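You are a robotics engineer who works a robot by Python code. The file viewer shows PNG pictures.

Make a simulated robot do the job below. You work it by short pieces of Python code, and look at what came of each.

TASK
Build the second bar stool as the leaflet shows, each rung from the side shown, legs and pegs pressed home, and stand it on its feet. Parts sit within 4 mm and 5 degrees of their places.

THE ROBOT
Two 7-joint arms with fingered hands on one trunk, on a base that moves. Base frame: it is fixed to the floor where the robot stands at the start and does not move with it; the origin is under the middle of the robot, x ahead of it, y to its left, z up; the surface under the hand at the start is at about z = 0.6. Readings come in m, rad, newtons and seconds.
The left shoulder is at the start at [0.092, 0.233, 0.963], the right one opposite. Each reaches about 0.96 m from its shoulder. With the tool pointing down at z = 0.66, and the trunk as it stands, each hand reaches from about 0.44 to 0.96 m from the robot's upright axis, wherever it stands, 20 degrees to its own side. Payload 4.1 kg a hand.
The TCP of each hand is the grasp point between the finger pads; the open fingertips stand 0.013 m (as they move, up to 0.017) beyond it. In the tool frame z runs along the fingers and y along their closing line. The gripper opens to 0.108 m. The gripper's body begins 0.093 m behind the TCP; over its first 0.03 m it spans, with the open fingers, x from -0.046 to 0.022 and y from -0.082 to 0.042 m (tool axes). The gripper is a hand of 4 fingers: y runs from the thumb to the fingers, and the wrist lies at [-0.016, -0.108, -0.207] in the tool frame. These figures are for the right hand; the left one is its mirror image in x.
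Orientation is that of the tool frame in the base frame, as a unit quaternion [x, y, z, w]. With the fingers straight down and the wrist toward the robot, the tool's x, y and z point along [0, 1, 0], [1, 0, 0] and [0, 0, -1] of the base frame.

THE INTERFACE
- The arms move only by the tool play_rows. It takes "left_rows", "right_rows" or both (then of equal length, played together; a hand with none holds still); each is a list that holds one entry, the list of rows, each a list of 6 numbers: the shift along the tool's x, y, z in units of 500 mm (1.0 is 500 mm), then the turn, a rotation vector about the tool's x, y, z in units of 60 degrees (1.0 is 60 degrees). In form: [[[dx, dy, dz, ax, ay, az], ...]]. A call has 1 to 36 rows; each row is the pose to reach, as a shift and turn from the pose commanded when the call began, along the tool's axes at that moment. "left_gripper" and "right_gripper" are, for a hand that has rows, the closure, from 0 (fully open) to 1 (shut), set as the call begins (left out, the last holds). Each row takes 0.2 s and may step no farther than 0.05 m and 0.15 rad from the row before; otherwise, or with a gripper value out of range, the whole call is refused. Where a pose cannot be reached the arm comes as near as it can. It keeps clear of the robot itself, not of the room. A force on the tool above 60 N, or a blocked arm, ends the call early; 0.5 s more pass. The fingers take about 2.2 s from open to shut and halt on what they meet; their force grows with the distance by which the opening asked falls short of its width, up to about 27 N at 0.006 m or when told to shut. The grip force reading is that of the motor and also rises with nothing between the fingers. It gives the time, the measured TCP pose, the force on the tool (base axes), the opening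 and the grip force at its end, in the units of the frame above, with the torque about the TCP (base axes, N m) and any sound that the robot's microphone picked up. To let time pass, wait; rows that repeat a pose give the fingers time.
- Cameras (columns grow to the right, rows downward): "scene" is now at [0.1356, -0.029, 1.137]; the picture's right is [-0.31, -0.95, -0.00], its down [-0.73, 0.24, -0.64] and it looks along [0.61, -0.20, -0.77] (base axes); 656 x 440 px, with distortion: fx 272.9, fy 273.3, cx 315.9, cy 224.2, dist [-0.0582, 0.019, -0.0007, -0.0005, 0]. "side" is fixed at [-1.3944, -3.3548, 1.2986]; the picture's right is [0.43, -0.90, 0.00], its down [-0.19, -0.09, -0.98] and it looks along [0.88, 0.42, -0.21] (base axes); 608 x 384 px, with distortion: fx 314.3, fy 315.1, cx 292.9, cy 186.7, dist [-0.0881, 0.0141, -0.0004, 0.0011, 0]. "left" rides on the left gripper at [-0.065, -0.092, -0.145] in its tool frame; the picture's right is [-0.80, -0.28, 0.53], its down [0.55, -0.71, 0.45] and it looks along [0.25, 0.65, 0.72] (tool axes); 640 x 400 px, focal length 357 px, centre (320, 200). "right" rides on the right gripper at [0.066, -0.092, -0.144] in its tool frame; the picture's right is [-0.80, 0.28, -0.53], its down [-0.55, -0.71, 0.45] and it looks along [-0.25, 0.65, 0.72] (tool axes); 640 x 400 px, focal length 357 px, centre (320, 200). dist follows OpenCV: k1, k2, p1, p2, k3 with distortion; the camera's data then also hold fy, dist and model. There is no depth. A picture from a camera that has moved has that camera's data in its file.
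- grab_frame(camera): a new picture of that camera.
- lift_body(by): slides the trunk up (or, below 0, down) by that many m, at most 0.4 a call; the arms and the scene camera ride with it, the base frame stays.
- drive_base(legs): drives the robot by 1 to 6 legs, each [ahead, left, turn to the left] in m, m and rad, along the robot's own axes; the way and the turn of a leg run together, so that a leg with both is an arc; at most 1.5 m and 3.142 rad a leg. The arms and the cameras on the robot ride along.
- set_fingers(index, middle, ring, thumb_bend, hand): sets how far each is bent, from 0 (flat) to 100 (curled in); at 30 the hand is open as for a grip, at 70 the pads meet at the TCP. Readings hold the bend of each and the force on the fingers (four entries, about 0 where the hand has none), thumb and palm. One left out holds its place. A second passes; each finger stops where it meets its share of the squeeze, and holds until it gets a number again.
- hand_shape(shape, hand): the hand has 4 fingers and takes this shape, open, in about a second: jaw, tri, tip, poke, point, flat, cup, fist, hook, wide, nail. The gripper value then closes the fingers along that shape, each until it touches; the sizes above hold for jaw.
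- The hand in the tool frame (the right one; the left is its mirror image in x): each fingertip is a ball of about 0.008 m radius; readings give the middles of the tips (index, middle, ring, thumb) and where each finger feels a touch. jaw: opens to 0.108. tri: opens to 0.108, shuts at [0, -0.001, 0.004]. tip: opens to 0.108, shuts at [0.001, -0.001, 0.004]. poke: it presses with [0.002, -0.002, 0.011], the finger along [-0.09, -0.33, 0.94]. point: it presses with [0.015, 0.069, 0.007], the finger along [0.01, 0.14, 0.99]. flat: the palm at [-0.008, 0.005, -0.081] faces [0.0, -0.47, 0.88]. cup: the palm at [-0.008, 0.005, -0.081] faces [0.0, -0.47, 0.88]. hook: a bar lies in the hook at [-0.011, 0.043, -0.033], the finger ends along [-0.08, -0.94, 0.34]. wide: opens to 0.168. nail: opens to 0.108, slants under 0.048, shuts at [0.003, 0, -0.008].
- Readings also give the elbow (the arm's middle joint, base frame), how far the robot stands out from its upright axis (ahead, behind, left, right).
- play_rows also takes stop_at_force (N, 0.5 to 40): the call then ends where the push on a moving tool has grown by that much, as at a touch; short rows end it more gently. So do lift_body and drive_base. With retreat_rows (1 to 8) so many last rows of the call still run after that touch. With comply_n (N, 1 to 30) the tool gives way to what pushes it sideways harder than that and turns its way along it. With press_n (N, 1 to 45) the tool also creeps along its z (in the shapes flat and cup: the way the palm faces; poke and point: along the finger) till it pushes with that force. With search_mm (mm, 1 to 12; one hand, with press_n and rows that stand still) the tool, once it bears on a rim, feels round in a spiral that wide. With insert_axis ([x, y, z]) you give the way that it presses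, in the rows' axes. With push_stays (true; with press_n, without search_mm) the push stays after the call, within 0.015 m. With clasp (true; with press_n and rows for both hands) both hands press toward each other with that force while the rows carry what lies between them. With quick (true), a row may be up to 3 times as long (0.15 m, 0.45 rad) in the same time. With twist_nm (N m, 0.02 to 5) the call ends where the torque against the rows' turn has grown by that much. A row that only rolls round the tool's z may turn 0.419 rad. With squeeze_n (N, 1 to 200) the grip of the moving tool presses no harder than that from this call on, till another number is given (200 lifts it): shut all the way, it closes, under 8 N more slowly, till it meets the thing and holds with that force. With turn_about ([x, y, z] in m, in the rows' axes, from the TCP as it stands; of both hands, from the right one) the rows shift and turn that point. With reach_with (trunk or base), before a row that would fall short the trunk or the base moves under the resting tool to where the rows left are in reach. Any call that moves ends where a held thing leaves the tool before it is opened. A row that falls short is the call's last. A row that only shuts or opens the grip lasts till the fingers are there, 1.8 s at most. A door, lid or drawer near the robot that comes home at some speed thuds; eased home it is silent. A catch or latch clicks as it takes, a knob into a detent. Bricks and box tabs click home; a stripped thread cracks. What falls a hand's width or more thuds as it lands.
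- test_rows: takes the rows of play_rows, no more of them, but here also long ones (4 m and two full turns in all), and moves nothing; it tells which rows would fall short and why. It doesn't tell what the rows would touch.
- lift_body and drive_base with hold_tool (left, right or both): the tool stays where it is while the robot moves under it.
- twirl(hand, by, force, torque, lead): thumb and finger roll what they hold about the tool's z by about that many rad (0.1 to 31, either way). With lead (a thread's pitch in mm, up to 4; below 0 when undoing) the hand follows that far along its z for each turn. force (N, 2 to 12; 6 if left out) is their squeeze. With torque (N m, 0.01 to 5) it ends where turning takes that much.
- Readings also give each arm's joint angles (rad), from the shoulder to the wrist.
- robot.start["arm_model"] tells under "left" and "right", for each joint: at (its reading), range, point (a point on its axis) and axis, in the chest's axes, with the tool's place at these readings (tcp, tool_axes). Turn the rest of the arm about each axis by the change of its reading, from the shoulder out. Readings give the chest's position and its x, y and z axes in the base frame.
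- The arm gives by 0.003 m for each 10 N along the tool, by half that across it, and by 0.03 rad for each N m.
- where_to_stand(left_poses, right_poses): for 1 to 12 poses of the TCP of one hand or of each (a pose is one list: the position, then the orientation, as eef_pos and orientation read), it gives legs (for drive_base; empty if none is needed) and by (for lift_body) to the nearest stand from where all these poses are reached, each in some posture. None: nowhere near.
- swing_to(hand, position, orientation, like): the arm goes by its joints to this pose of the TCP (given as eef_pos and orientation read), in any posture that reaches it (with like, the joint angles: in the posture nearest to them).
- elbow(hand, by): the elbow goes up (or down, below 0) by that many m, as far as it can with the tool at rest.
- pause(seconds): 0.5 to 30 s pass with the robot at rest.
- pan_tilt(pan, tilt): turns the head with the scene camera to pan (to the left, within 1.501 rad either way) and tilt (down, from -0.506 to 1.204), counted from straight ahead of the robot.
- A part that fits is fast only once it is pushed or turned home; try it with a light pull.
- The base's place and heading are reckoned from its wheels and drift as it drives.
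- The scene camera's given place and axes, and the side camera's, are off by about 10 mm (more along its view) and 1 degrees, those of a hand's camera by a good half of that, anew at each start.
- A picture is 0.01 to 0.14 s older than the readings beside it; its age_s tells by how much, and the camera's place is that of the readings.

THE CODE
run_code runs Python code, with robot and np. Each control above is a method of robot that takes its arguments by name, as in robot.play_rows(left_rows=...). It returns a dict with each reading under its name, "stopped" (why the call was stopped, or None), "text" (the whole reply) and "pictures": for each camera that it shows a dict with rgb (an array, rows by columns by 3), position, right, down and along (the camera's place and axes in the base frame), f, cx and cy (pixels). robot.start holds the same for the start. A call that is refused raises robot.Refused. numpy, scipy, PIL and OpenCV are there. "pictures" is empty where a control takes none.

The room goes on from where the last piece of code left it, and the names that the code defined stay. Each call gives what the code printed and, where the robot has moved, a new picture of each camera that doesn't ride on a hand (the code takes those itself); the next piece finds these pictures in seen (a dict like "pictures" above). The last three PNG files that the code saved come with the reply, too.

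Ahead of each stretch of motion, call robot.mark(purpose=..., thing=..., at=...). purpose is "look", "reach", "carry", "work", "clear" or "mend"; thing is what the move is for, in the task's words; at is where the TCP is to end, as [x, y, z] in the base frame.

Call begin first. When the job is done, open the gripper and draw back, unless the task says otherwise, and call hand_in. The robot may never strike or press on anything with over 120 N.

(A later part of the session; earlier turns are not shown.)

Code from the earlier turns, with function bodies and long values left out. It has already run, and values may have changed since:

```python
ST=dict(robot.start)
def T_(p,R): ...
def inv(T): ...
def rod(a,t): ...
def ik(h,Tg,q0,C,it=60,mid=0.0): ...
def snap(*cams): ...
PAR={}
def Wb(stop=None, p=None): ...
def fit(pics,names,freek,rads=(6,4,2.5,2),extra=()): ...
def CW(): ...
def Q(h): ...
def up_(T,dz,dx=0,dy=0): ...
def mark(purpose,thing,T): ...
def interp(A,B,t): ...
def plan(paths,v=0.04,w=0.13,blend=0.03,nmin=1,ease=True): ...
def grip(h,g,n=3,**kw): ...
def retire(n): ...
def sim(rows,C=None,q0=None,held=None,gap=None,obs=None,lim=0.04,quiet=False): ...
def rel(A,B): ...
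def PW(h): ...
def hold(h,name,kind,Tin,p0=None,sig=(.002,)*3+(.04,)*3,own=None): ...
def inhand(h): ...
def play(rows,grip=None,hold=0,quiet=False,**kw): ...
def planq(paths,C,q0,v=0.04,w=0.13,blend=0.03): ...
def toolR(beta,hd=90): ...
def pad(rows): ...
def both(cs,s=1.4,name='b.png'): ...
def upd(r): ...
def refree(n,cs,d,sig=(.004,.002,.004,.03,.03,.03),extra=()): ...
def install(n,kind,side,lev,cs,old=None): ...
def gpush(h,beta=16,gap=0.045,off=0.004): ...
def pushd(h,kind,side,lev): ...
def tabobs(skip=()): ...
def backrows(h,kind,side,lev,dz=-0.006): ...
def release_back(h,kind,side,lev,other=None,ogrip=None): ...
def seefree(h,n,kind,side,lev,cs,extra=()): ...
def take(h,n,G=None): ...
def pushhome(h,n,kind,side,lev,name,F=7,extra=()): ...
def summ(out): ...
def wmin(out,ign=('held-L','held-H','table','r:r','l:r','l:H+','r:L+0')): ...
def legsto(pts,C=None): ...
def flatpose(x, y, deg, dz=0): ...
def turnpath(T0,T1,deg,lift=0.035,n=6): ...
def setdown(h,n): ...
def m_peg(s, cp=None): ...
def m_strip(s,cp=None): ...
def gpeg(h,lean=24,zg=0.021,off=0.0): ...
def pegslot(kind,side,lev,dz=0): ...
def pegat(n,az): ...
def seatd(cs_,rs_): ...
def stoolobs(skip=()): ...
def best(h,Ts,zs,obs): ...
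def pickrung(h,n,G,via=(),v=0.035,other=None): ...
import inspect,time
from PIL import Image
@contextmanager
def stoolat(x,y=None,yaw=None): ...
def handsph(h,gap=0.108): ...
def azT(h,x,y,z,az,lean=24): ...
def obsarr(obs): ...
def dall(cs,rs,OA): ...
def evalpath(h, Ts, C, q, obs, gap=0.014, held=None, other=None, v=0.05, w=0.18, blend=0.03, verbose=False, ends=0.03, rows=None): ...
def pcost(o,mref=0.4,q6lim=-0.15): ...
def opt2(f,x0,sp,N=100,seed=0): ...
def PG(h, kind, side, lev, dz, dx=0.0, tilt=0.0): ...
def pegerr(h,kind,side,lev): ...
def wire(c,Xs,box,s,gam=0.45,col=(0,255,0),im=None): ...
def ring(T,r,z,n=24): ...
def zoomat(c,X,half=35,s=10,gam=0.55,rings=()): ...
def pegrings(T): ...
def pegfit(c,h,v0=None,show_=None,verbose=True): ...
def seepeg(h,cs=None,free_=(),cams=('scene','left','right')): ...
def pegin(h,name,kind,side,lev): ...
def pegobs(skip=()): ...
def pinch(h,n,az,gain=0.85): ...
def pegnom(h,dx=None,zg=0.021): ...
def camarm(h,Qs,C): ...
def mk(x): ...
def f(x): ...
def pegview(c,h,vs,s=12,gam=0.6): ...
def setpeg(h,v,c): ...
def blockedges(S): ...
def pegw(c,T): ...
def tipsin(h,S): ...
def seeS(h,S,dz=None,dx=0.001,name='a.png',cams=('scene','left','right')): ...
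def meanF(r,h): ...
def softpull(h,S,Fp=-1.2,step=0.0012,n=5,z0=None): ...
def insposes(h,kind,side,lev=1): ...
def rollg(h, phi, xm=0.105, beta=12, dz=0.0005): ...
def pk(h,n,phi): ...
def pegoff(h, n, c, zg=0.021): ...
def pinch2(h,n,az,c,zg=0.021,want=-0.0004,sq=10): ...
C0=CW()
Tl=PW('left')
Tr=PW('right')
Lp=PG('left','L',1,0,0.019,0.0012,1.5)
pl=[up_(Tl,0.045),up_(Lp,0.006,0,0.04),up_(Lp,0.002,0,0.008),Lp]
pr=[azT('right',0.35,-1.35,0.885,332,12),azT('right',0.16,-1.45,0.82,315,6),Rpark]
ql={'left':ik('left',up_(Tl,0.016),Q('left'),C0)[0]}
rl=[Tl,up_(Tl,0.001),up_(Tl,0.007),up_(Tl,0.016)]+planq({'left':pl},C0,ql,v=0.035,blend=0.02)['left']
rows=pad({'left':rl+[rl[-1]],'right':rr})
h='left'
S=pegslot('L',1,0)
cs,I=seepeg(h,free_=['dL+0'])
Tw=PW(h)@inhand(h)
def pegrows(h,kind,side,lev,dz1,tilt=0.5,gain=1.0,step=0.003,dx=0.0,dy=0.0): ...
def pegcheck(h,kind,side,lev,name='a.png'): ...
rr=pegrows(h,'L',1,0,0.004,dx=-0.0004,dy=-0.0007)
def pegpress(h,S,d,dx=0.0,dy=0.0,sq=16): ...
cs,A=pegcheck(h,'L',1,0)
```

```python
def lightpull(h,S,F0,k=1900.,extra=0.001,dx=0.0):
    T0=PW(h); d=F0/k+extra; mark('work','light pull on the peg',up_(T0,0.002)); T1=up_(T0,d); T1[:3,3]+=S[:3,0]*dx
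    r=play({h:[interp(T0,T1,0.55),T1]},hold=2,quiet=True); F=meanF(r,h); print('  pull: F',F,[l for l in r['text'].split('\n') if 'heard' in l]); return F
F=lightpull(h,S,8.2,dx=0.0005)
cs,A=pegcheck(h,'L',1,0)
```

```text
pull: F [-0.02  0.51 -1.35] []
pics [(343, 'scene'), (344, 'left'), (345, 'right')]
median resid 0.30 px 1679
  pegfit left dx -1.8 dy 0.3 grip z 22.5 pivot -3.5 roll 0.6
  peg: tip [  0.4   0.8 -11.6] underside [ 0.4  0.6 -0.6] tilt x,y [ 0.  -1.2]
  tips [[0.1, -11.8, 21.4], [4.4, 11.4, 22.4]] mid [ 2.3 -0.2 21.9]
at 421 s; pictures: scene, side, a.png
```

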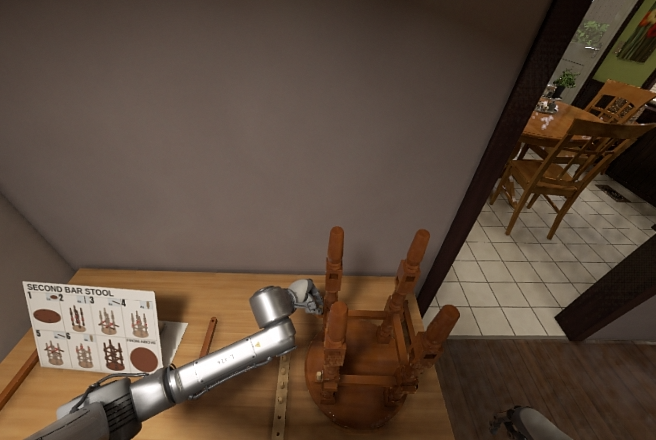

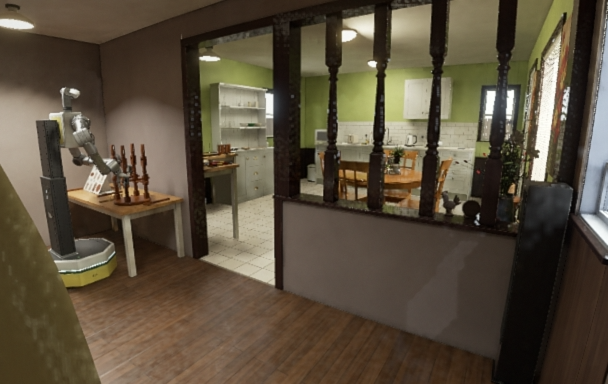

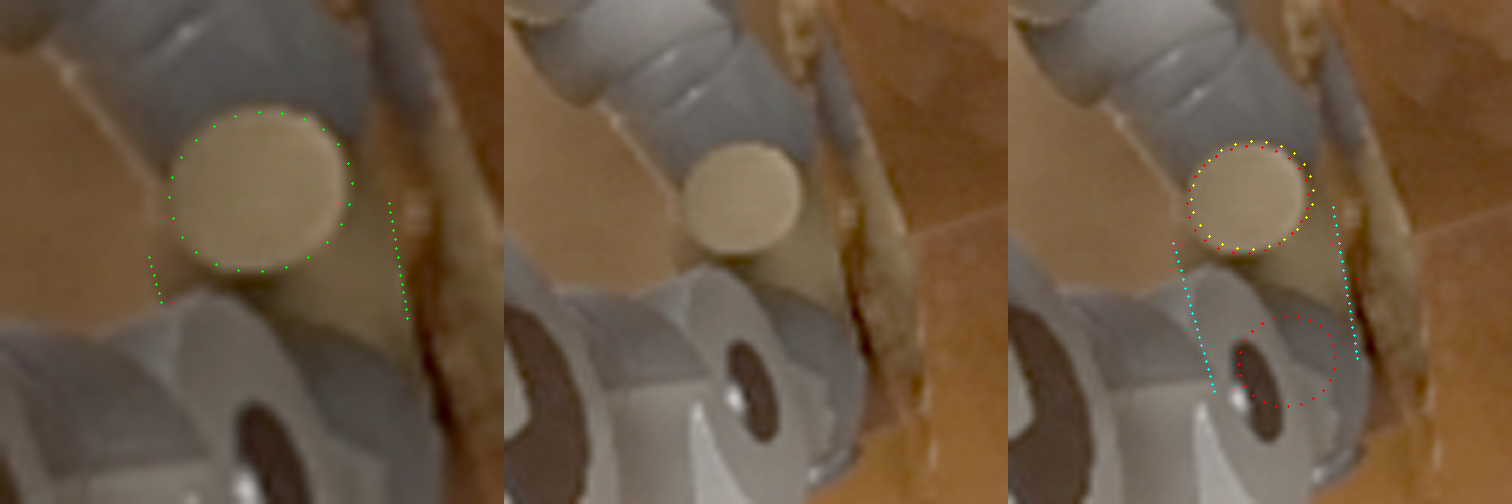

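```python
pegin('left','PL+0','L',1,0)
GPH={'left':gpeg('left',24,0.024,0.0),'right':gpeg('right',24,0.024,-0.0005)}
Tl=PW('left'); C0=CW(); Hs=pegslot('H',1,0)@GPH['left']; Hp=up_(Hs,0.02,0.002)
for n,az in (('p6',45),('p6',60),('p6',75),('p5',50),('p4',45)):
    PL=pegat(n,az)@GPH['left']; print(n,az)
    ol=evalpath('left',[up_(Tl,0.008,0,0.03),up_(PL,0.09),up_(PL,0.024),PL],C0,Q('left'),pegobs((n,)),0.024,verbose=True,blend=0.02)
    for mid in ([azT('left',0.32,-0.96,0.86,30,18)],[azT('left',0.30,-0.96,0.85,50,18)]):
        o3=evalpath('left',[up_(PL,0.05)]+mid+[up_(Hp,0.004,0.01,0.03),Hp],C0,ol['q'],pegobs((n,)),0.012,verbose=True,blend=0.02)
```

```text
p6 45
  l n8 m0.37 e0.0001 q6max0.30 dq0.33 slack0.001 [ 0.99  0.48 -2.2   1.18  1.27  0.3   0.63] {'L+1+1': (0.003, 0, 0), 'L+0': (0.014, 0, 0), 'H+0': (0.01, 0, 0), 'strip': (0.015, 3, 8), 'p5': (0.017, 3, 8), 'PL+0': (0.003, 0, 0)}
  l n10 m0.07 e0.0002 q6max1.02 dq0.73 slack-0.009 [ 1.46  0.21 -2.49  0.82  0.37  1.    1.51] {'L+1+1': (0.001, 0, 10), 'strip': (0.015, 3, 0), 'p5': (0.02, 3, 0)}
  l n11 m0.37 e0.0002 q6max0.30 dq0.50 slack-0.011 [ 1.2   0.3  -1.34  0.96  2.11 -1.12 -0.85] {'L+1+1': (0.001, 0, 11), 'strip': (0.015, 3, 0), 'p5': (0.02, 3, 0)}
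p6 60
  l n7 m0.76 e0.0001 q6max-0.14 dq0.18 slack0.001 [ 0.56  0.58 -1.45  1.27  0.72 -0.14  0.75] {'L+1+1': (0.003, 0, 0), 'L+0': (0.014, 0, 0), 'H+0': (0.01, 0, 0), 'strip': (0.015, 3, 7), 'p5': (0.013, 3, 7), 'PL+0': (0.003, 0, 0)}
  l n10 m0.04 e0.0002 q6max1.02 dq0.74 slack-0.009 [ 1.47  0.2  -2.52  0.83  0.41  1.    1.49] {'L+1+1': (0.001, 0, 10), 'strip': (0.015, 3, 0), 'p5': (0.017, 3, 0)}
  l n11 m0.67 e0.0001 q6max-0.14 dq0.66 slack-0.011 [ 1.23  0.3  -1.41  0.95  2.19 -1.09 -0.88] {'L+1+1': (0.001, 0, 11), 'strip': (0.015, 3, 0), 'p5': (0.017, 3, 0)}
p6 75
  l n7 m0.76 e0.0000 q6max-0.31 dq0.15 slack0.001 [ 0.33  0.5  -1.13  1.3   0.27 -0.31  1.05] {'L+1+1': (0.003, 0, 0), 'L+0': (0.014, 0, 0), 'H+0': (0.01, 0, 0), 'strip': (0.015, 3, 7), 'p5': (0.01, 3, 7), 'PL+0': (0.003, 0, 0)}
  l n11 m0.07 e0.0002 q6max1.02 dq0.77 slack-0.009 [ 1.46  0.21 -2.49  0.82  0.37  1.    1.5 ] {'L+1+1': (0.001, 0, 11), 'strip': (0.015, 3, 0), 'p5': (0.015, 3, 0)}
  l n12 m0.68 e0.0002 q6max-0.28 dq0.71 slack-0.010 [ 1.2   0.3  -1.36  0.96  2.13 -1.11 -0.85] {'L+1+1': (0.001, 0, 12), 'strip': (0.015, 3, 0), 'p5': (0.015, 3, 0)}
p5 50
  l n8 m0.75 e0.0002 q6max-0.06 dq0.19 slack0.000 [ 0.65  0.63 -1.64  1.35  0.86 -0.06  0.62] {'L+1+1': (0.003, 0, 0), 'L+0': (0.014, 0, 0), 'H+0': (0.01, 0, 0), 'strip': (0.015, 3, 8), 'p4': (0.015, 3, 8), 'p6': (0.007, 1, 8), 'PL+0': (0.003, 0, 0)}
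  l n10 m0.08 e0.0002 q6max1.02 dq0.78 slack-0.008 [ 1.46  0.21 -2.48  0.82  0.35  1.    1.51] {'L+1+1': (0.001, 0, 10), 'strip': (0.015, 3, 0), 'p4': (0.019, 3, 0), 'p6': (0.009, 1, 0)}
  l n12 m0.68 e0.0002 q6max-0.06 dq0.59 slack-0.010 [ 1.21  0.3  -1.37  0.96  2.14 -1.1  -0.86] {'L+1+1': (0.001, 0, 12), 'strip': (0.015, 3, 0), 'p4': (0.019, 3, 0), 'p6': (0.009, 1, 0)}
p4 45
  l n8 m0.73 e0.0001 q6max-0.07 dq0.18 slack-0.002 [ 0.63  0.67 -1.67  1.43  0.81 -0.07  0.59] {'L+1+1': (0.003, 0, 0), 'L+0': (0.014, 0, 0), 'H+0': (0.01, 0, 0), 'strip': (0.015, 3, 8), 'p3': (0.017, 3, 8), 'p5': (0.008, 1, 8), 'p6': (0.027, 7, 8), 'PL+0': (0.003, 0, 0)}
  l n11 m0.06 e0.0002 q6max1.02 dq0.73 slack-0.009 [ 1.47  0.2  -2.5   0.82  0.39  1.    1.5 ] {'L+1+1': (0.001, 0, 11), 'strip': (0.015, 3, 0), 'p3': (0.02, 3, 0), 'p5': (0.01, 1, 0), 'p6': (0.027, 7, 0)}
  l n12 m0.68 e0.0002 q6max-0.07 dq0.57 slack-0.011 [ 1.22  0.3  -1.39  0.95  2.17 -1.09 -0.87] {'L+1+1': (0.001, 0, 12), 'strip': (0.015, 3, 0), 'p3': (0.02, 3, 0), 'p5': (0.01, 1, 0), 'p6': (0.027, 7, 0)}
at 421 s; pictures: none, as the robot has not moved
```

```python
PL=pegat('p6',72)@GPH['left']; ob=pegobs(('p6',))
ol=evalpath('left',[up_(Tl,0.008,0,0.03),up_(PL,0.09),up_(PL,0.024),PL],C0,Q('left'),ob,0.024,verbose=True,blend=0.02)
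Gi=inv(GPH['left']); hp=(np.array([[0,0,0.],[0,0,-.01],[0,0,.015]])@Gi[:3,:3].T+Gi[:3,3],np.array([.007,.005,.007]))
def mkH(x): return [up_(PL,0.045),azT('left',*x[0:5]),azT('left',*x[5:10]),up_(Hp,0.002,0.008,0.012),Hp]
def f(x): return pcost(evalpath('left',mkH(x),C0,ol['q'],ob,0.012,held=hp,blend=0.015,ends=0.05,w=0.13),0.5,-0.2)
t0=time.time(); xH,b=opt2(f,[0.27,-0.95,0.82,65,20, 0.335,-1.0,0.88,25,14],[.03,.02,.03,10,6,.012,.015,.012,8,4],220); print(xH.round(3).tolist(),b,time.time()-t0)
o=evalpath('left',mkH(xH),C0,ol['q'],ob,0.012,held=hp,blend=0.015,verbose=True,ends=0.05,w=0.13); print(o['where']); print(o['Qs'].round(2))
```

```text
l n7 m0.76 e0.0000 q6max-0.28 dq0.15 slack0.001 [ 0.37  0.52 -1.18  1.29  0.35 -0.28  0.99] {'L+1+1': (0.003, 0, 0), 'L+0': (0.014, 0, 0), 'H+0': (0.01, 0, 0), 'strip': (0.015, 3, 7), 'p5': (0.01, 3, 7), 'PL+0': (0.003, 0, 0)}
[0.285, -0.942, 0.732, 67.972, 17.824, 0.362, -1.024, 0.919, 40.843, 16.242] -0.18258811872390415 29.980136394500732
  l n14 m0.70 e0.0001 q6max-0.28 dq0.33 slack0.001 [ 1.18  0.3  -1.31  0.97  2.07 -1.13 -0.84] {'L+1+1': (0.001, 0, 14), 'H+0': (0.005, 37, 14), 'strip': (-0.012, 37, 0), 'p5': (0.016, 3, 0), 'table': (0.002, 37, 0)}
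(0, 'strip', 0, 0.015)
[[ 0.37  0.52 -1.18  1.29  0.35 -0.28  0.99]
 [ 0.37  0.57 -1.16  1.39  0.34 -0.35  1.02]
 [ 0.41  0.64 -1.18  1.56  0.33 -0.49  1.03]
 [ 0.53  0.69 -1.25  1.66  0.41 -0.57  1.  ]
 [ 0.68  0.72 -1.32  1.71  0.56 -0.57  0.93]
 [ 0.83  0.74 -1.39  1.74  0.74 -0.56  0.84]
 [ 0.99  0.75 -1.46  1.74  0.95 -0.54  0.72]
 [ 1.16  0.73 -1.53  1.71  1.23 -0.51  0.52]
 [ 1.23  0.69 -1.58  1.63  1.55 -0.49  0.19]
 [ 1.23  0.63 -1.53  1.52  1.81 -0.58 -0.13]
 [ 1.2   0.56 -1.44  1.39  1.93 -0.73 -0.37]
 [ 1.18  0.48 -1.38  1.25  2.01 -0.88 -0.56]
 [ 1.18  0.39 -1.33  1.09  2.06 -1.04 -0.73]
 [ 1.18  0.32 -1.3   0.96  2.08 -1.14 -0.84]
 [ 1.18  0.3  -1.31  0.97  2.07 -1.13 -0.84]]
at 421 s; pictures: none, as the robot has not moved
```

```python
h='left'
rl=[Tl,Tl]+plan({h:[up_(Tl,0.006,0,0.012),up_(Tl,0.008,0,0.035),up_(PL,0.09),up_(PL,0.024)]},v=0.035,blend=0.015)[h]
mark('reach','peg',PL)
r=play({h:rl},{h:0.78},squeeze_n=10)
cs=snap('scene','left','right'); sd=fit(cs,None,['dPL+0','dPL-0'],(3,2,2)); print(rel(up_(PL,0.024),PW(h)),PAR['dPL+0']*1000,sd['dPL+0']*1000,PAR['dPL-0']*1000,sd['dPL-0']*1000)
def descend(h,P,gain=0.85):
    T0=PW(h); dz=T0[2,3]-P[2,3]; Tg=interp(up_(T0,-dz),P,gain); mark('reach','peg',Tg)
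    r=play({h:[up_(Tg,dz*0.75),up_(Tg,dz*0.42),up_(Tg,dz*0.15),Tg]},quiet=True); cs=snap('scene',h); fit(cs,None,[],(3,2,2)); print('  off',rel(P,PW(h)),ST[h+'_ft_force']); return cs
cs=descend(h,PL)
Tp,o,Gf=pegoff(h,'p6',cs[1],0.024)
Image.fromarray(zoomat(cs[1],Tp[:3,3]+[0,0,.02],44,7,0.7,pegw(cs[1],Tp))).save('a.png')
```

```text
t 424.5 stopped: None base [0.0081, -0.622, -0.168] chest z 1.3198
  left [0.5462, -0.6229, 0.6697] F [0.3, 0.1, 0.1] M [0.03, -0.02, 0.01] gap 0.0228 grip 0.0 ff [0.1, 0.0, 0.0, 0.1, 0.0, 0.0] q [0.365, 0.565, -1.155, 1.41, 0.354, -0.356, 0.998]
  err left [-0.4  3.9 -1.   2.4 -4.8  6.2]
[]
pics [(346, 'scene'), (347, 'left'), (348, 'right')]
median resid 0.28 px 1450
[-1.95  0.35 -0.04  0.15 -0.19  0.18] [ 0.3806 -0.033   0.186 ] [0.4851 0.6564 1.4905] [-0.1352 -0.2663  1.1883] [0.4173 0.5955 2.0064]
pics [(349, 'scene'), (350, 'left')]
median resid 0.24 px 1058
  off [ 0.6   1.85  0.9  -0.21  0.03  0.34] [0.1, 0.7, 1.0]
  peg shift [-0.6 -0.2] offset from pinch (x,y,z) mm [-0.6  2.5  1.1]
at 426 s; pictures: scene, side, a.png
```

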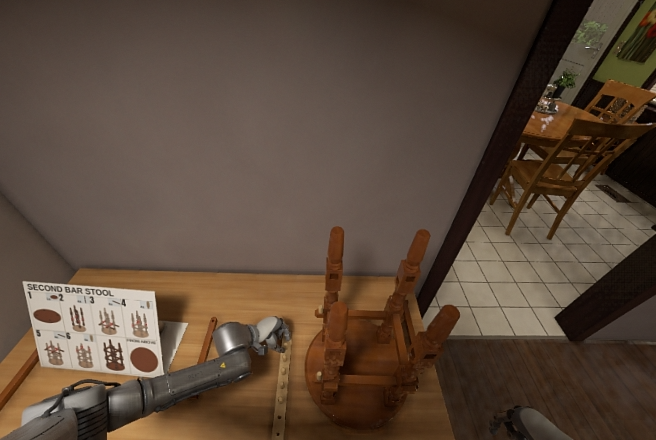

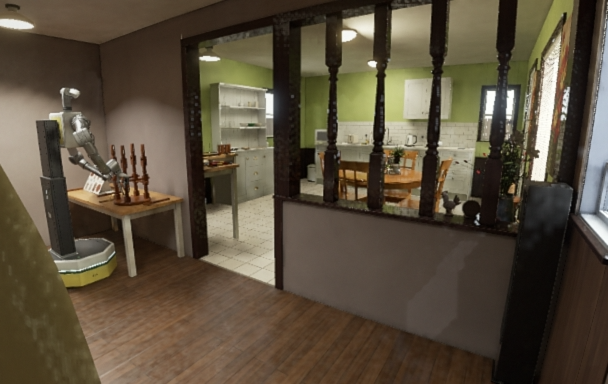

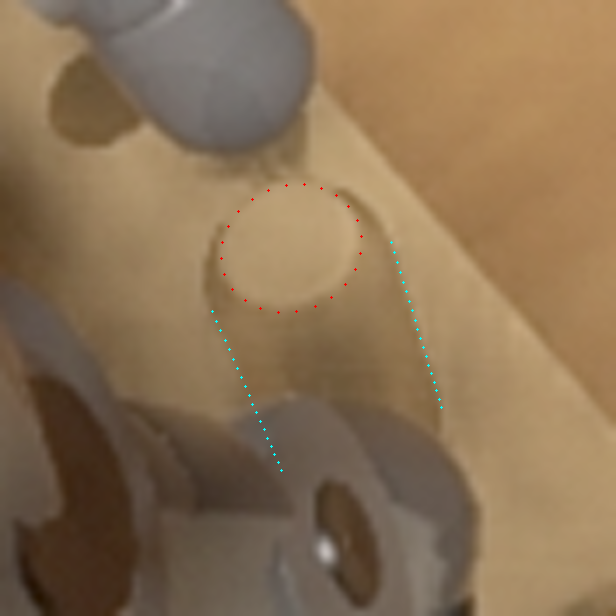

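```python
def pinch3(h,n,c,zg,want=-0.0003,sq=10):
    Tp,o,Gf=pegoff(h,n,c,zg); T0=PW(h); Tc=T0.copy(); Tc[:3,3]+=Gf[:3,:3]@np.array([o[0]-want,o[1],o[2]])
    if np.linalg.norm(Tc[:3,3]-T0[:3,3])>0.0009: r=play({h:[Tc]},quiet=True); cs=snap('scene',h); fit(cs,None,[],(3,2,2)); Tp,o,Gf=pegoff(h,n,cs[1],zg)
    assert abs(o[0]-want)<0.0016 and abs(o[1])<0.002
    r=grip(h,1.0,2,squeeze_n=sq); retire(n); hold(h,n,'peg',pegnom(h,o[0],zg-o[2]))
pinch3(h,'p6',cs[1],0.024)
Tl=PW(h); Hp=PG(h,'H',1,0,0.020,0.0015,0.5)
ql={h:ik(h,up_(Tl,0.016),Q(h),C0)[0]}
rl=[up_(Tl,0.002),up_(Tl,0.008),up_(Tl,0.016)]+planq({h:mkH(xH)},C0,ql,v=0.04,w=0.11,blend=0.015)[h]
q,w,e,m_=sim({h:rl},obs=pegobs(),gap={'left':.012}); assert m_[h]>0.5
mark('carry','peg',Hp)
r=play({h:rl},hold=1)
S=pegslot('H',1,0); print(ST['left_fingertips'][0],ST['left_fingertips'][3],ST['left_touch'])
cs,I=seepeg(h,free_=['dH+0']); A=pegerr(h,'H',1,0); print(PAR['dH+0']*1000); tipsin(h,S)
Tw=PW(h)@inhand(h)
Image.fromarray(np.hstack([I,zoomat(cs[1],S[:3,3]+[0,0,0.02],42,6,0.5,pegw(cs[1],Tw)+[(ring(S,.0045,0),(255,0,0)),(blockedges(S@T_([0,0,0],np.diag([1.,-1,1]))),(0,255,0))])])).save('a.png'); both(cs)
```

```text
peg shift [-0.6 -0.2] offset from pinch (x,y,z) mm [-0.6  2.5  1.1]
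pics [(351, 'scene'), (352, 'left')]
median resid 0.24 px 1024
  peg shift [-0.8 -0.4] offset from pinch (x,y,z) mm [-0.5  1.2 -0.2]
t 428.0 stopped: None base [0.0081, -0.622, -0.168] chest z 1.3198
  left [0.5462, -0.6213, 0.6452] F [-0.6, 0.0, 0.1] M [-0.05, 0.03, -0.01] gap 0.0101 grip 9.9 ff [9.7, 0.1, 0.0, 0.0, 9.6, 0.0] q [0.356, 0.52, -1.157, 1.307, 0.356, -0.29, 0.967]
  tips [[-0.0008, 0.0118, 0.0034], [0.009, -0.0037, -0.0594], [0.0272, -0.0069, -0.0679], [-0.0001, -0.0127, 0.0029]] ['left_mean force: [-0.12, 0.1, -0.03]', 'left_touch: [[-0.0016, 0.007, 0.0044], -, -, [-0.0009, -0.0072, 0.0025]]', 'right_mean force: [0.44, 0.2, 0.01]']
  sim left 19 rows err 0.0001 margin 0.70 [ 1.17  0.3  -1.28  0.96  2.05 -1.15 -0.83] elb [ 0.19 -0.79  1.19]
    {'l:held-strip': (-0.004, 0, 0), 'l:held-p5': (0.028, 0, 0), 'l:strip': (0.017, 3, 0), 'l:p5': (0.016, 3, 0), 'l:L+1+1': (0.0, 0, 18), 'l:held-L+1+1': (0.002, 0, 18), 'l:held-H+0': (0.013, 0, 18), 'l:held-PL+0': (0.034, 0, 18), 'l:H+0': (0.034, 3, 18)}
t 433.2 stopped: None base [0.0081, -0.622, -0.168] chest z 1.3219
  left [0.5878, -0.7719, 0.8739] F [-0.2, 0.6, -0.2] M [-0.02, 0.03, 0.0] gap 0.0095 grip 9.5 ff [8.6, 0.0, 0.1, 0.1, 8.6, 0.0] q [1.143, 0.305, -1.239, 0.99, 2.002, -1.162, -0.803]
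  err left [ 0.   0.5  1.9 -2.2 -7.9 -4.9]
[]
[-0.0008, 0.0118, 0.0034] [-0.0001, -0.0121, 0.0028] [[-0.0014, 0.0075, 0.004], None, None, [-0.0009, -0.0063, 0.0033]]
pics [(353, 'scene'), (354, 'left'), (355, 'right')]
median resid 0.31 px 1939
  pegfit left dx -0.3 dy -0.1 grip z 22.2 pivot 0.6 roll -0.1
  peg: tip [ 1.3 -0.4  9.3] underside [ 1.6 -0.4 20.3] tilt x,y [1.4 0.1]
[0.8911 0.1756 0.0159]
  tips [[2.1, -12.2, 42.4], [2.9, 11.7, 42.7]] mid [ 2.5 -0.2 42.6]
at 433 s; pictures: scene, side, a.png, b.png
```

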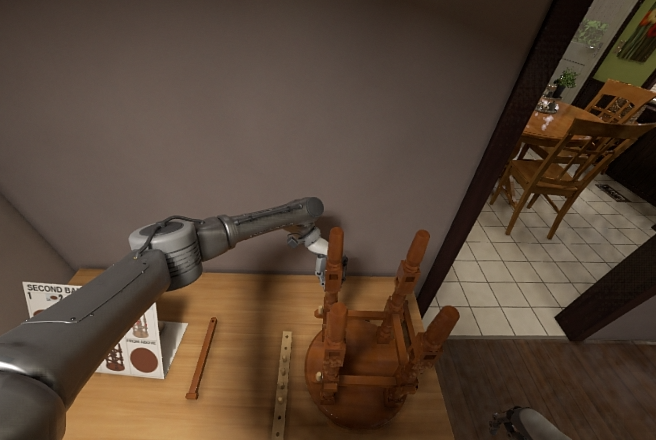

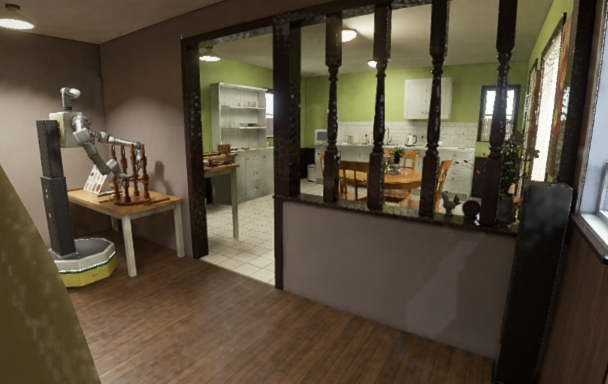

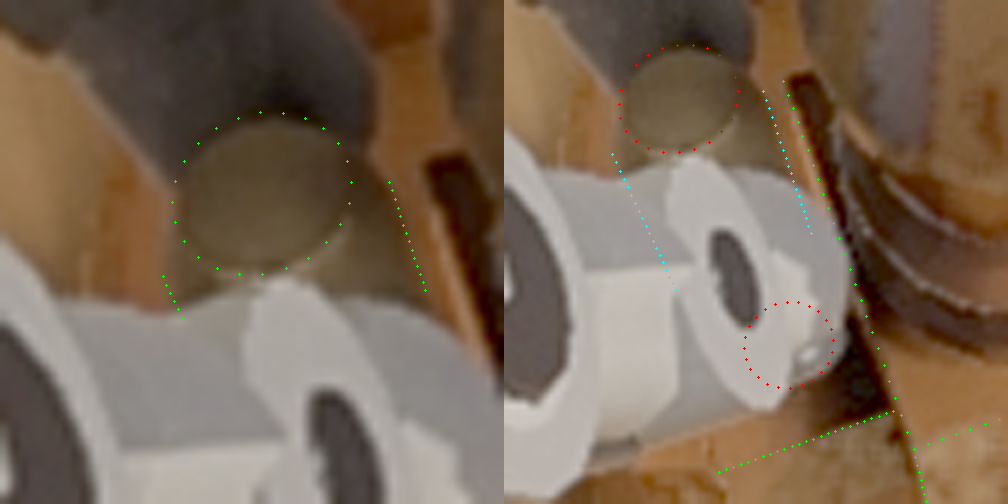

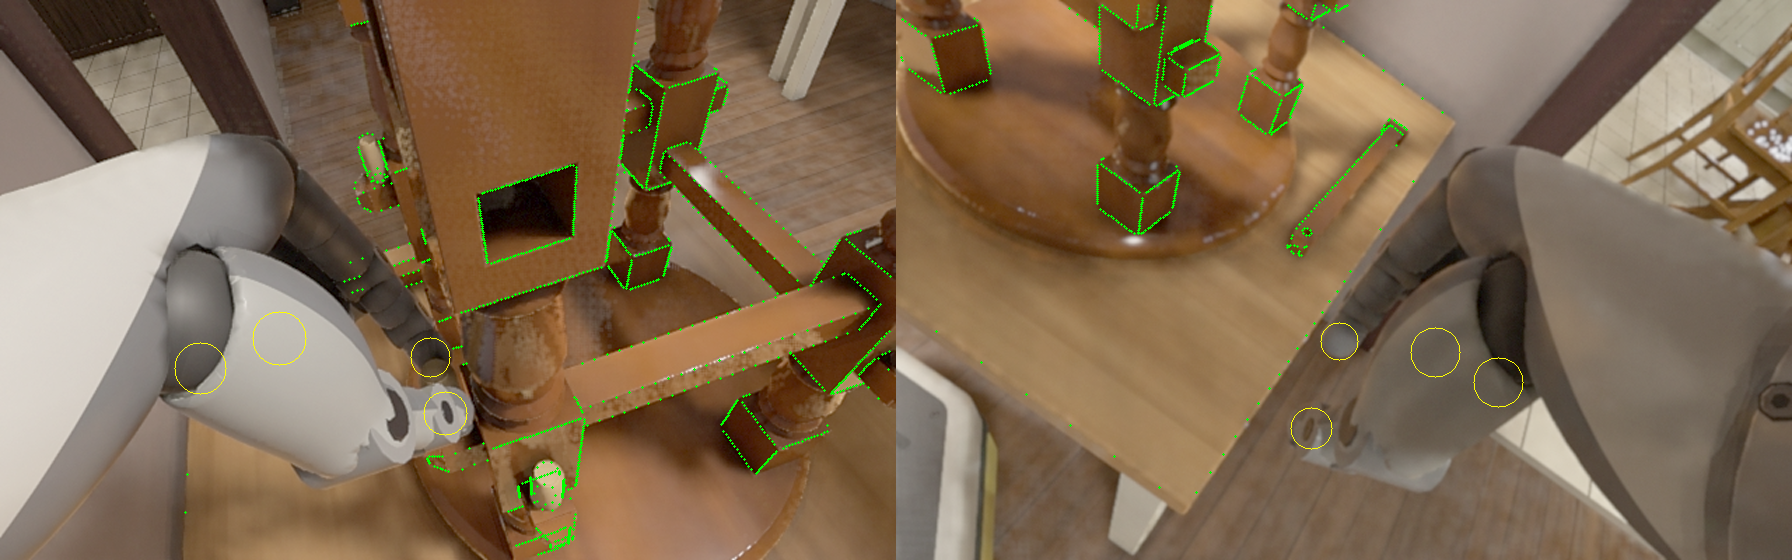

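```python
rr=pegrows(h,'H',1,0,0.004,dx=-0.0004,dy=-0.0003,tilt=1.0)
mark('work','peg into the rung',rr[-1])
r=play({h:rr},stop_at_force=5)
cs,A=pegcheck(h,'H',1,0)
```

```text
t 435.0 stopped: stopped in row 7 (left hand): the force on the tool changed by as much as was asked; the commanded pose now lies on the row's line, as far along as the tool got base [0.0081, -0.622, -0.168] chest z 1.3208
  left [0.5862, -0.7718, 0.8684] F [-0.4, 0.2, 3.6] M [-0.05, 0.01, 0.01] gap 0.0094 grip 10.5 ff [9.4, 0.1, 0.1, 0.0, 9.0, 0.0] q [1.15, 0.302, -1.264, 0.981, 2.021, -1.148, -0.824]
  err left [ -0.2   0.8 -10.5   0.6   1.4   2.8]
["stopped in row 7 (left hand): the force on the tool changed by as much as was asked; the commanded pose now lies on the row's line, as far along as the tool got"]
pics [(356, 'scene'), (357, 'left'), (358, 'right')]
median resid 0.33 px 1959
  pegfit left dx -0.5 dy -0.1 grip z 21.8 pivot 1.1 roll -0.1
  peg: tip [ 0.3 -0.2  3.2] underside [ 0.6 -0.2 14.2] tilt x,y [1.5 0.1]
  tips [[1.2, -12.1, 35.9], [2.2, 11.8, 36.2]] mid [ 1.7 -0.1 36. ]
at 435 s; pictures: scene, side, a.png
```

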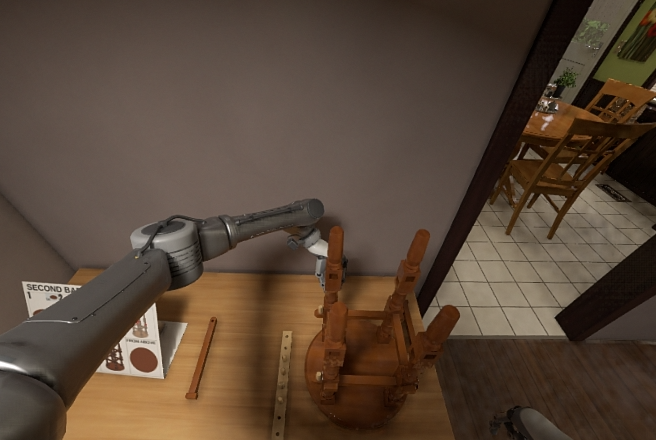

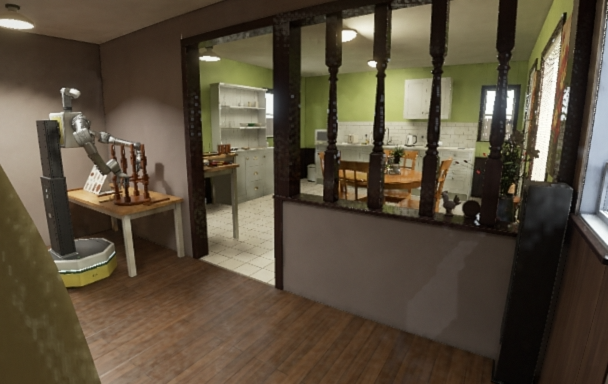

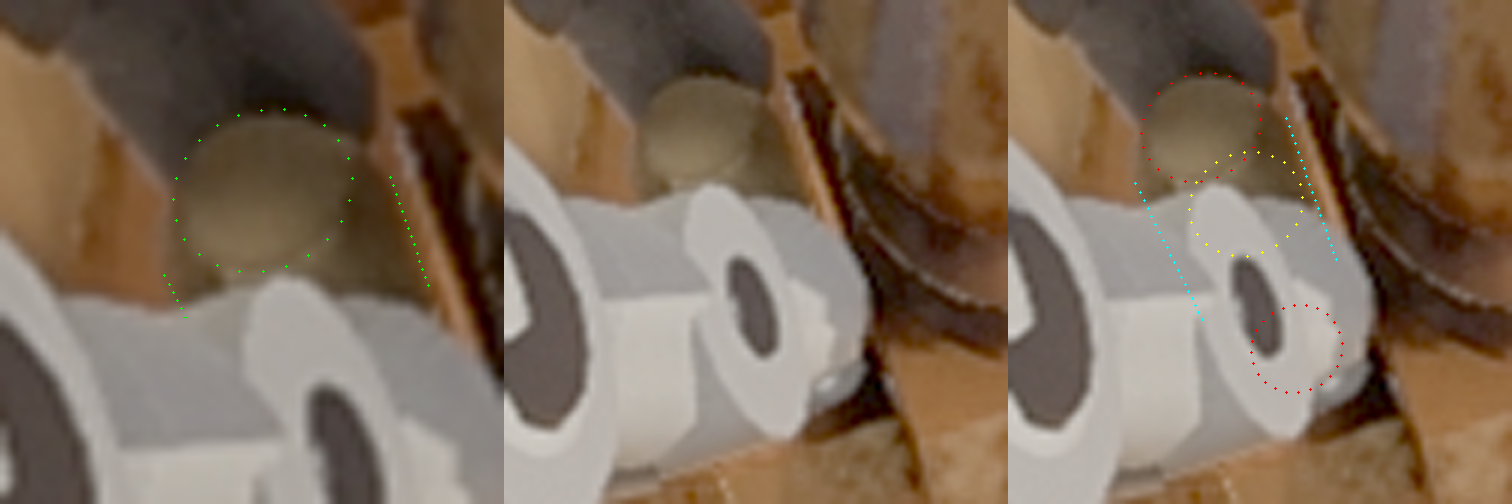

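```python
T0=PW(h); A=inv(S)@T0@inhand(h); tipw=(T0@inhand(h)@np.array([0,0,-0.014,1]))[:3]
def about(T,P,axis,deg): R=rod(axis,np.radians(deg)); return T_(P+R@(T[:3,3]-P),R@T[:3,:3])
Tc=about(T0,tipw,S[:3,1],1.5); Tc[:3,3]+=S[:3,:3]@np.array([-0.0012,-0.0006,0.0])
rr=[up_(interp(T0,Tc,0.3),0.0025),up_(Tc,0.003),up_(Tc,0.001)]+[up_(Tc,-s) for s in (0.0015,0.004,0.0065,0.009)]
r=play({h:rr[:2]},quiet=True); T1=PW(h); print(rel(rr[1],T1))
cs,A=pegcheck(h,'H',1,0)
```

```text
[-0.41  0.4  -0.16  0.02  0.04 -0.07]
pics [(359, 'scene'), (360, 'left'), (361, 'right')]
median resid 0.33 px 1958
  pegfit left dx -0.8 dy -0.1 grip z 21.3 pivot 2.0 roll -0.4
  peg: tip [-2.2 -0.4  6.8] underside [-1.5 -0.4 17.7] tilt x,y [3.8 0.2]
  tips [[0.0, -12.7, 39.0], [1.4, 12.4, 38.8]] mid [ 0.7 -0.2 38.9]
at 436 s; pictures: scene, side, a.png
```

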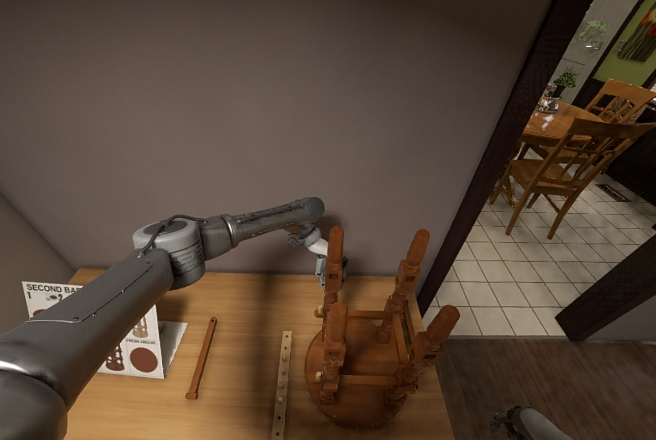

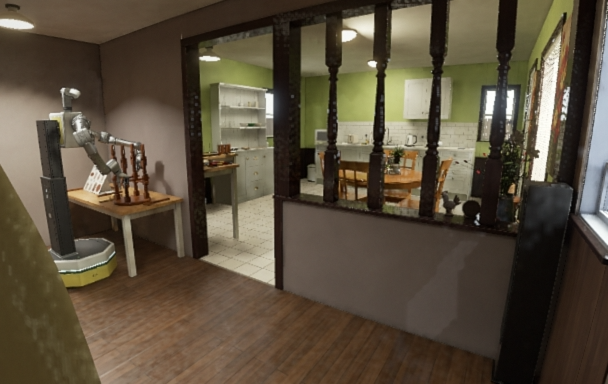

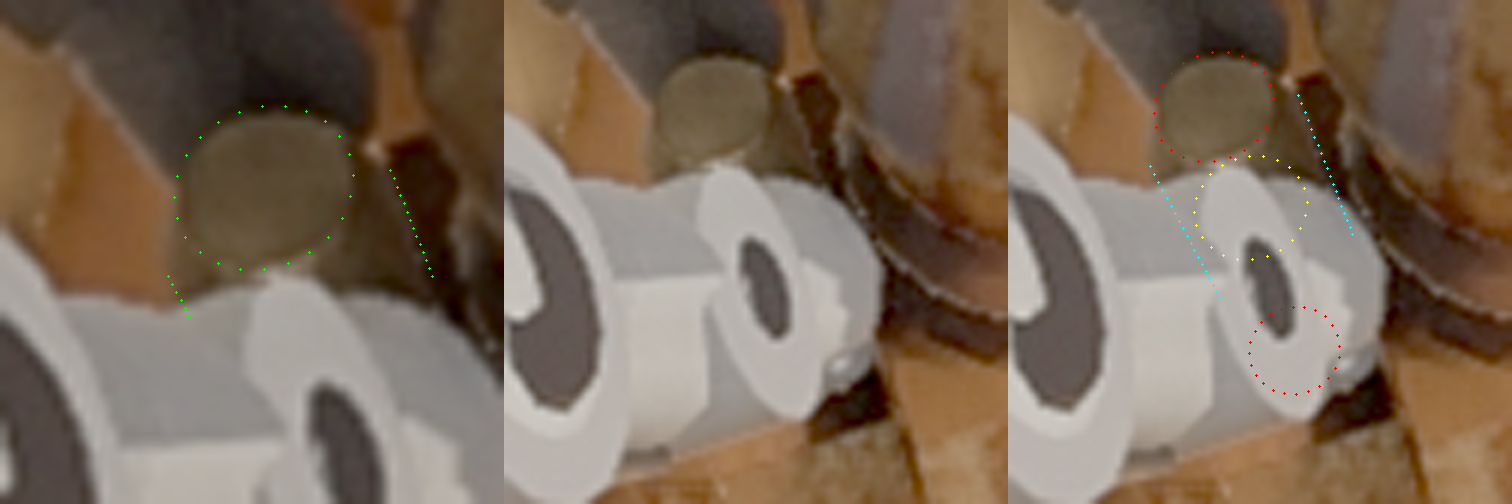

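```python
T0=PW(h); Tc=T0.copy(); Tc[:3,3]+=S[:3,:3]@np.array([0.0005,-0.0007,0.0])
rr=[up_(Tc,-s) for s in (0.001,0.003,0.005,0.007,0.009,0.011,0.013)]
r=play({h:rr},stop_at_force=4.5)
cs,A=pegcheck(h,'H',1,0)
```

```text
t 438.2 stopped: stopped in row 7 (left hand): the force on the tool changed by as much as was asked; the commanded pose now lies on the row's line, as far along as the tool got base [0.0081, -0.622, -0.168] chest z 1.3208
  left [0.585, -0.7733, 0.8599] F [0.2, 0.2, 0.1] M [-0.02, -0.04, 0.01] gap 0.0101 grip 10.3 ff [9.2, 0.0, 0.1, 0.0, 9.3, 0.0] q [1.143, 0.267, -1.246, 0.913, 2.021, -1.183, -0.848]
  err left [ 1.2  1.1 -2.1 -1.   0.  -2. ]
["stopped in row 7 (left hand): the force on the tool changed by as much as was asked; the commanded pose now lies on the row's line, as far along as the tool got"]
pics [(362, 'scene'), (363, 'left'), (364, 'right')]
median resid 0.32 px 1899
  pegfit left dx -0.5 dy -0.1 grip z 22.0 pivot 0.1 roll -0.2
  peg: tip [-0.4 -1.3 -4.6] underside [-0.1 -1.3  6.4] tilt x,y [1.8 0. ]
  tips [[0.4, -13.7, 28.5], [1.8, 11.4, 28.3]] mid [ 1.1 -1.1 28.4]
at 438 s; pictures: scene, side, a.png
```

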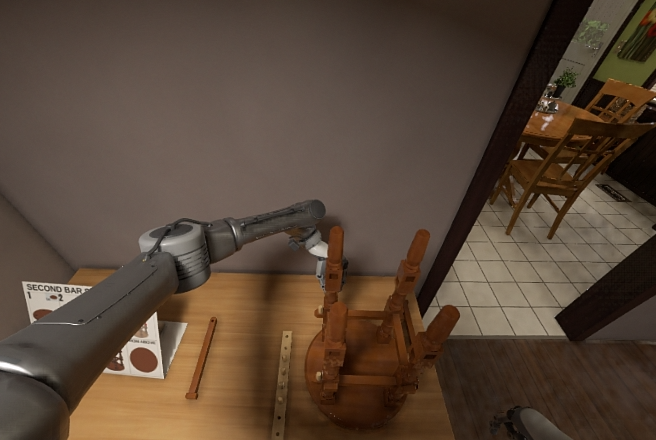

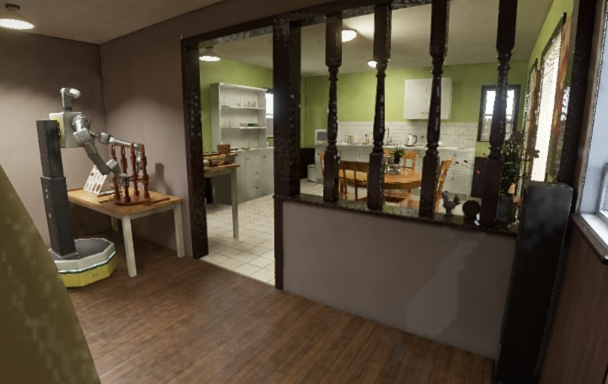

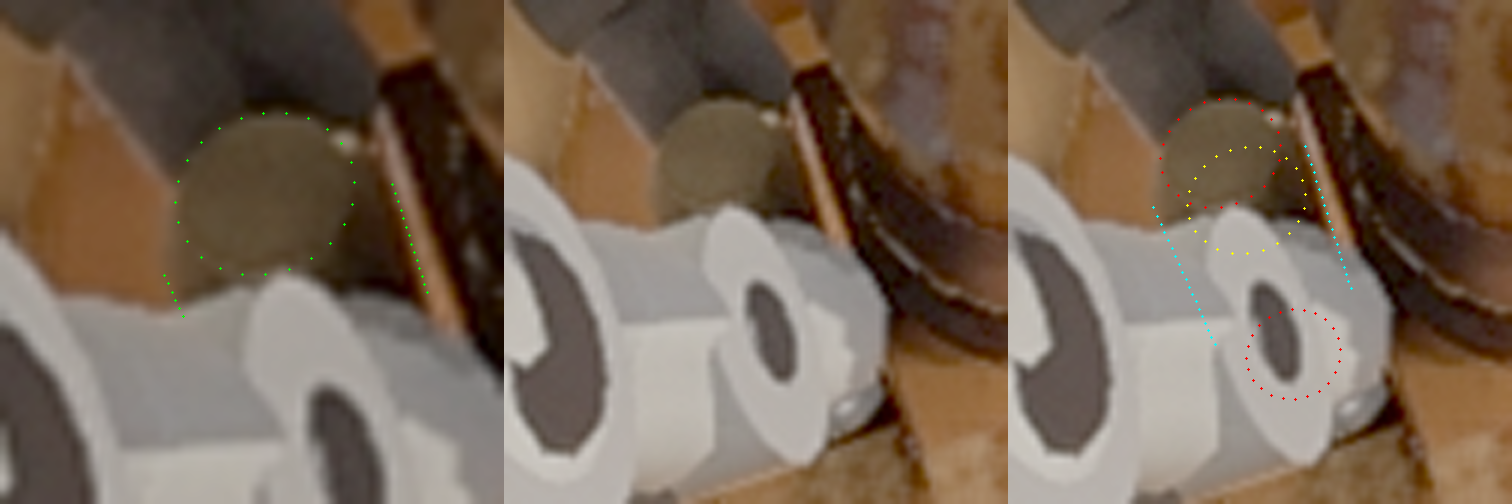

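```python
import inspect
r,F=pegpress(h,S,0.012,dx=-0.0012,dy=0.0005)
print(ST['left_ft_force'],ST['left_touch'])
cs,A=pegcheck(h,'H',1,0)
```

```text
t 440.3 stopped: None base [0.0081, -0.622, -0.168] chest z 1.3205
  left [0.5858, -0.7743, 0.8538] F [1.3, -1.3, 14.6] M [0.0, 0.08, 0.04] gap 0.0105 grip 15.4 ff [21.4, 0.1, 0.1, 0.0, 18.5, 0.1] q [1.134, 0.251, -1.236, 0.878, 2.018, -1.192, -0.871]
  err left [-1.   2.2 -5.5  3.  -2.7 -1.1]
['left_mean force: [0.43, -1.28, 14.44]', 'right_mean force: [-0.05, 0.15, 0.4]', 'heard: snap']
  F in peg frame [ 0.7 -1.2 14.4]
[1.3, -1.3, 14.6] [[-0.0025, 0.008, 0.0052], None, None, [-0.0014, -0.0082, 0.004]]
pics [(365, 'scene'), (366, 'left'), (367, 'right')]
median resid 0.32 px 1954
  pegfit left dx -1.1 dy 0.0 grip z 20.1 pivot 0.8 roll -0.1
  peg: tip [-2.1  0.4 -8.9] underside [-1.6  0.4  2.1] tilt x,y [2.7 0.2]
  tips [[-0.0, -11.4, 21.7], [1.0, 12.4, 22.5]] mid [ 0.5  0.5 22.1]
at 440 s; pictures: scene, side, a.png
```

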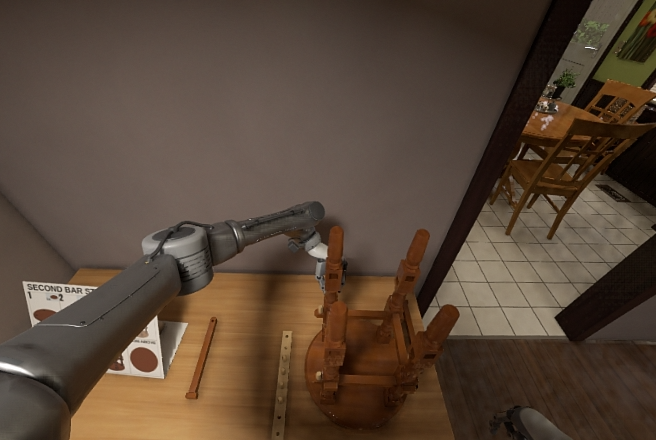

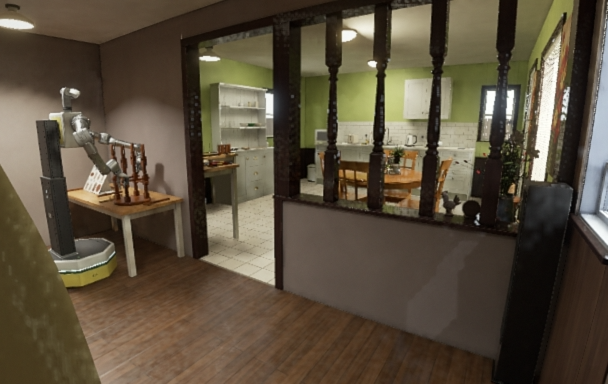

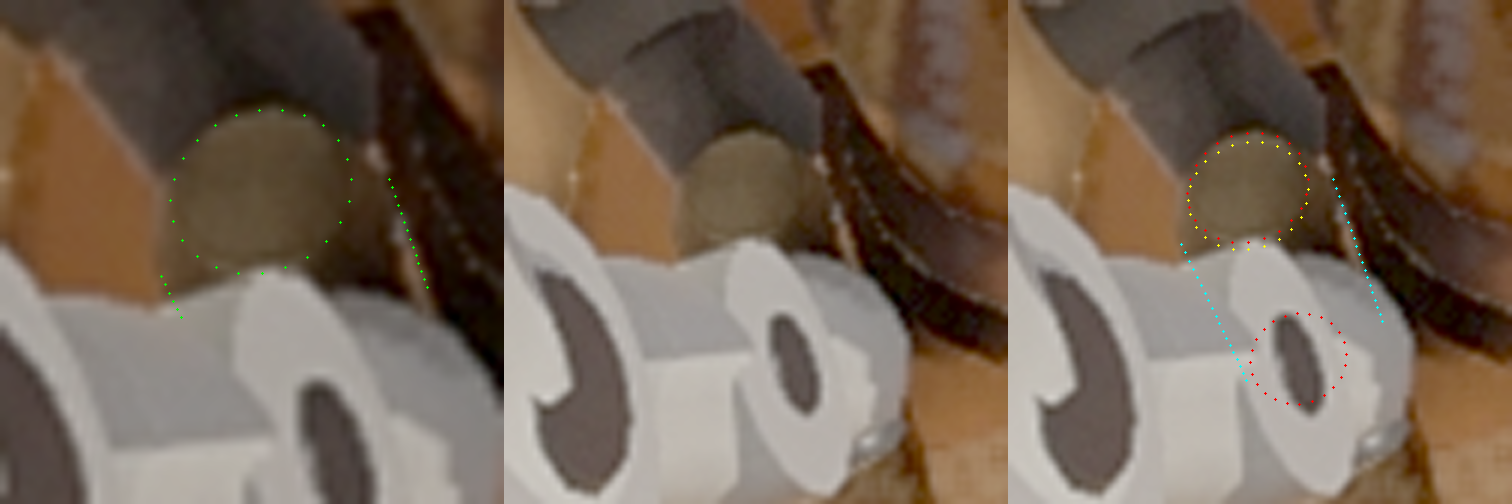

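```python
F2=lightpull(h,S,F[2],k=2300.,extra=0.001)
m=tipsin(h,S); print(ST['left_ft_force'])
```

```text
pull: F [ 0.29 -0.78 -0.1 ] []
  tips [[-0.8, -12.7, 23.1], [0.3, 11.1, 24.0]] mid [-0.3 -0.8 23.6]
[-0.9, -1.3, -0.2]
at 442 s; pictures: scene, side
```

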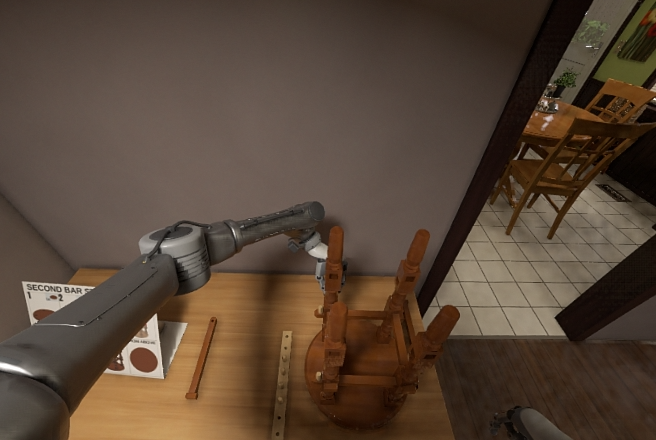

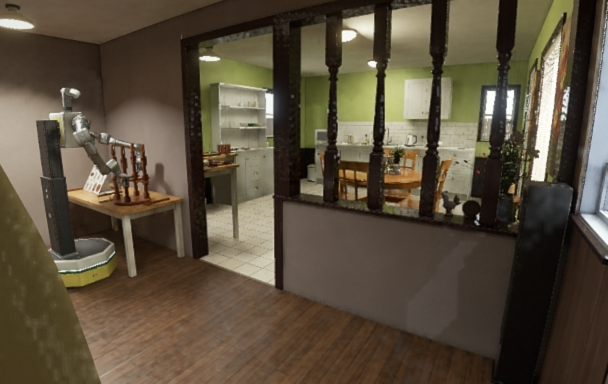

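```python
T0=PW(h); r=play({h:[up_(T0,0.0012)]},hold=2,quiet=True); print(meanF(r,h),[l for l in r['text'].split('\n') if 'heard' in l]); m=tipsin(h,S)
```

```text
[ 1.49 -0.73 -1.03] []
  tips [[-0.9, -12.7, 24.1], [0.2, 11.1, 25.0]] mid [-0.4 -0.8 24.5]
at 443 s; pictures: scene, side
```

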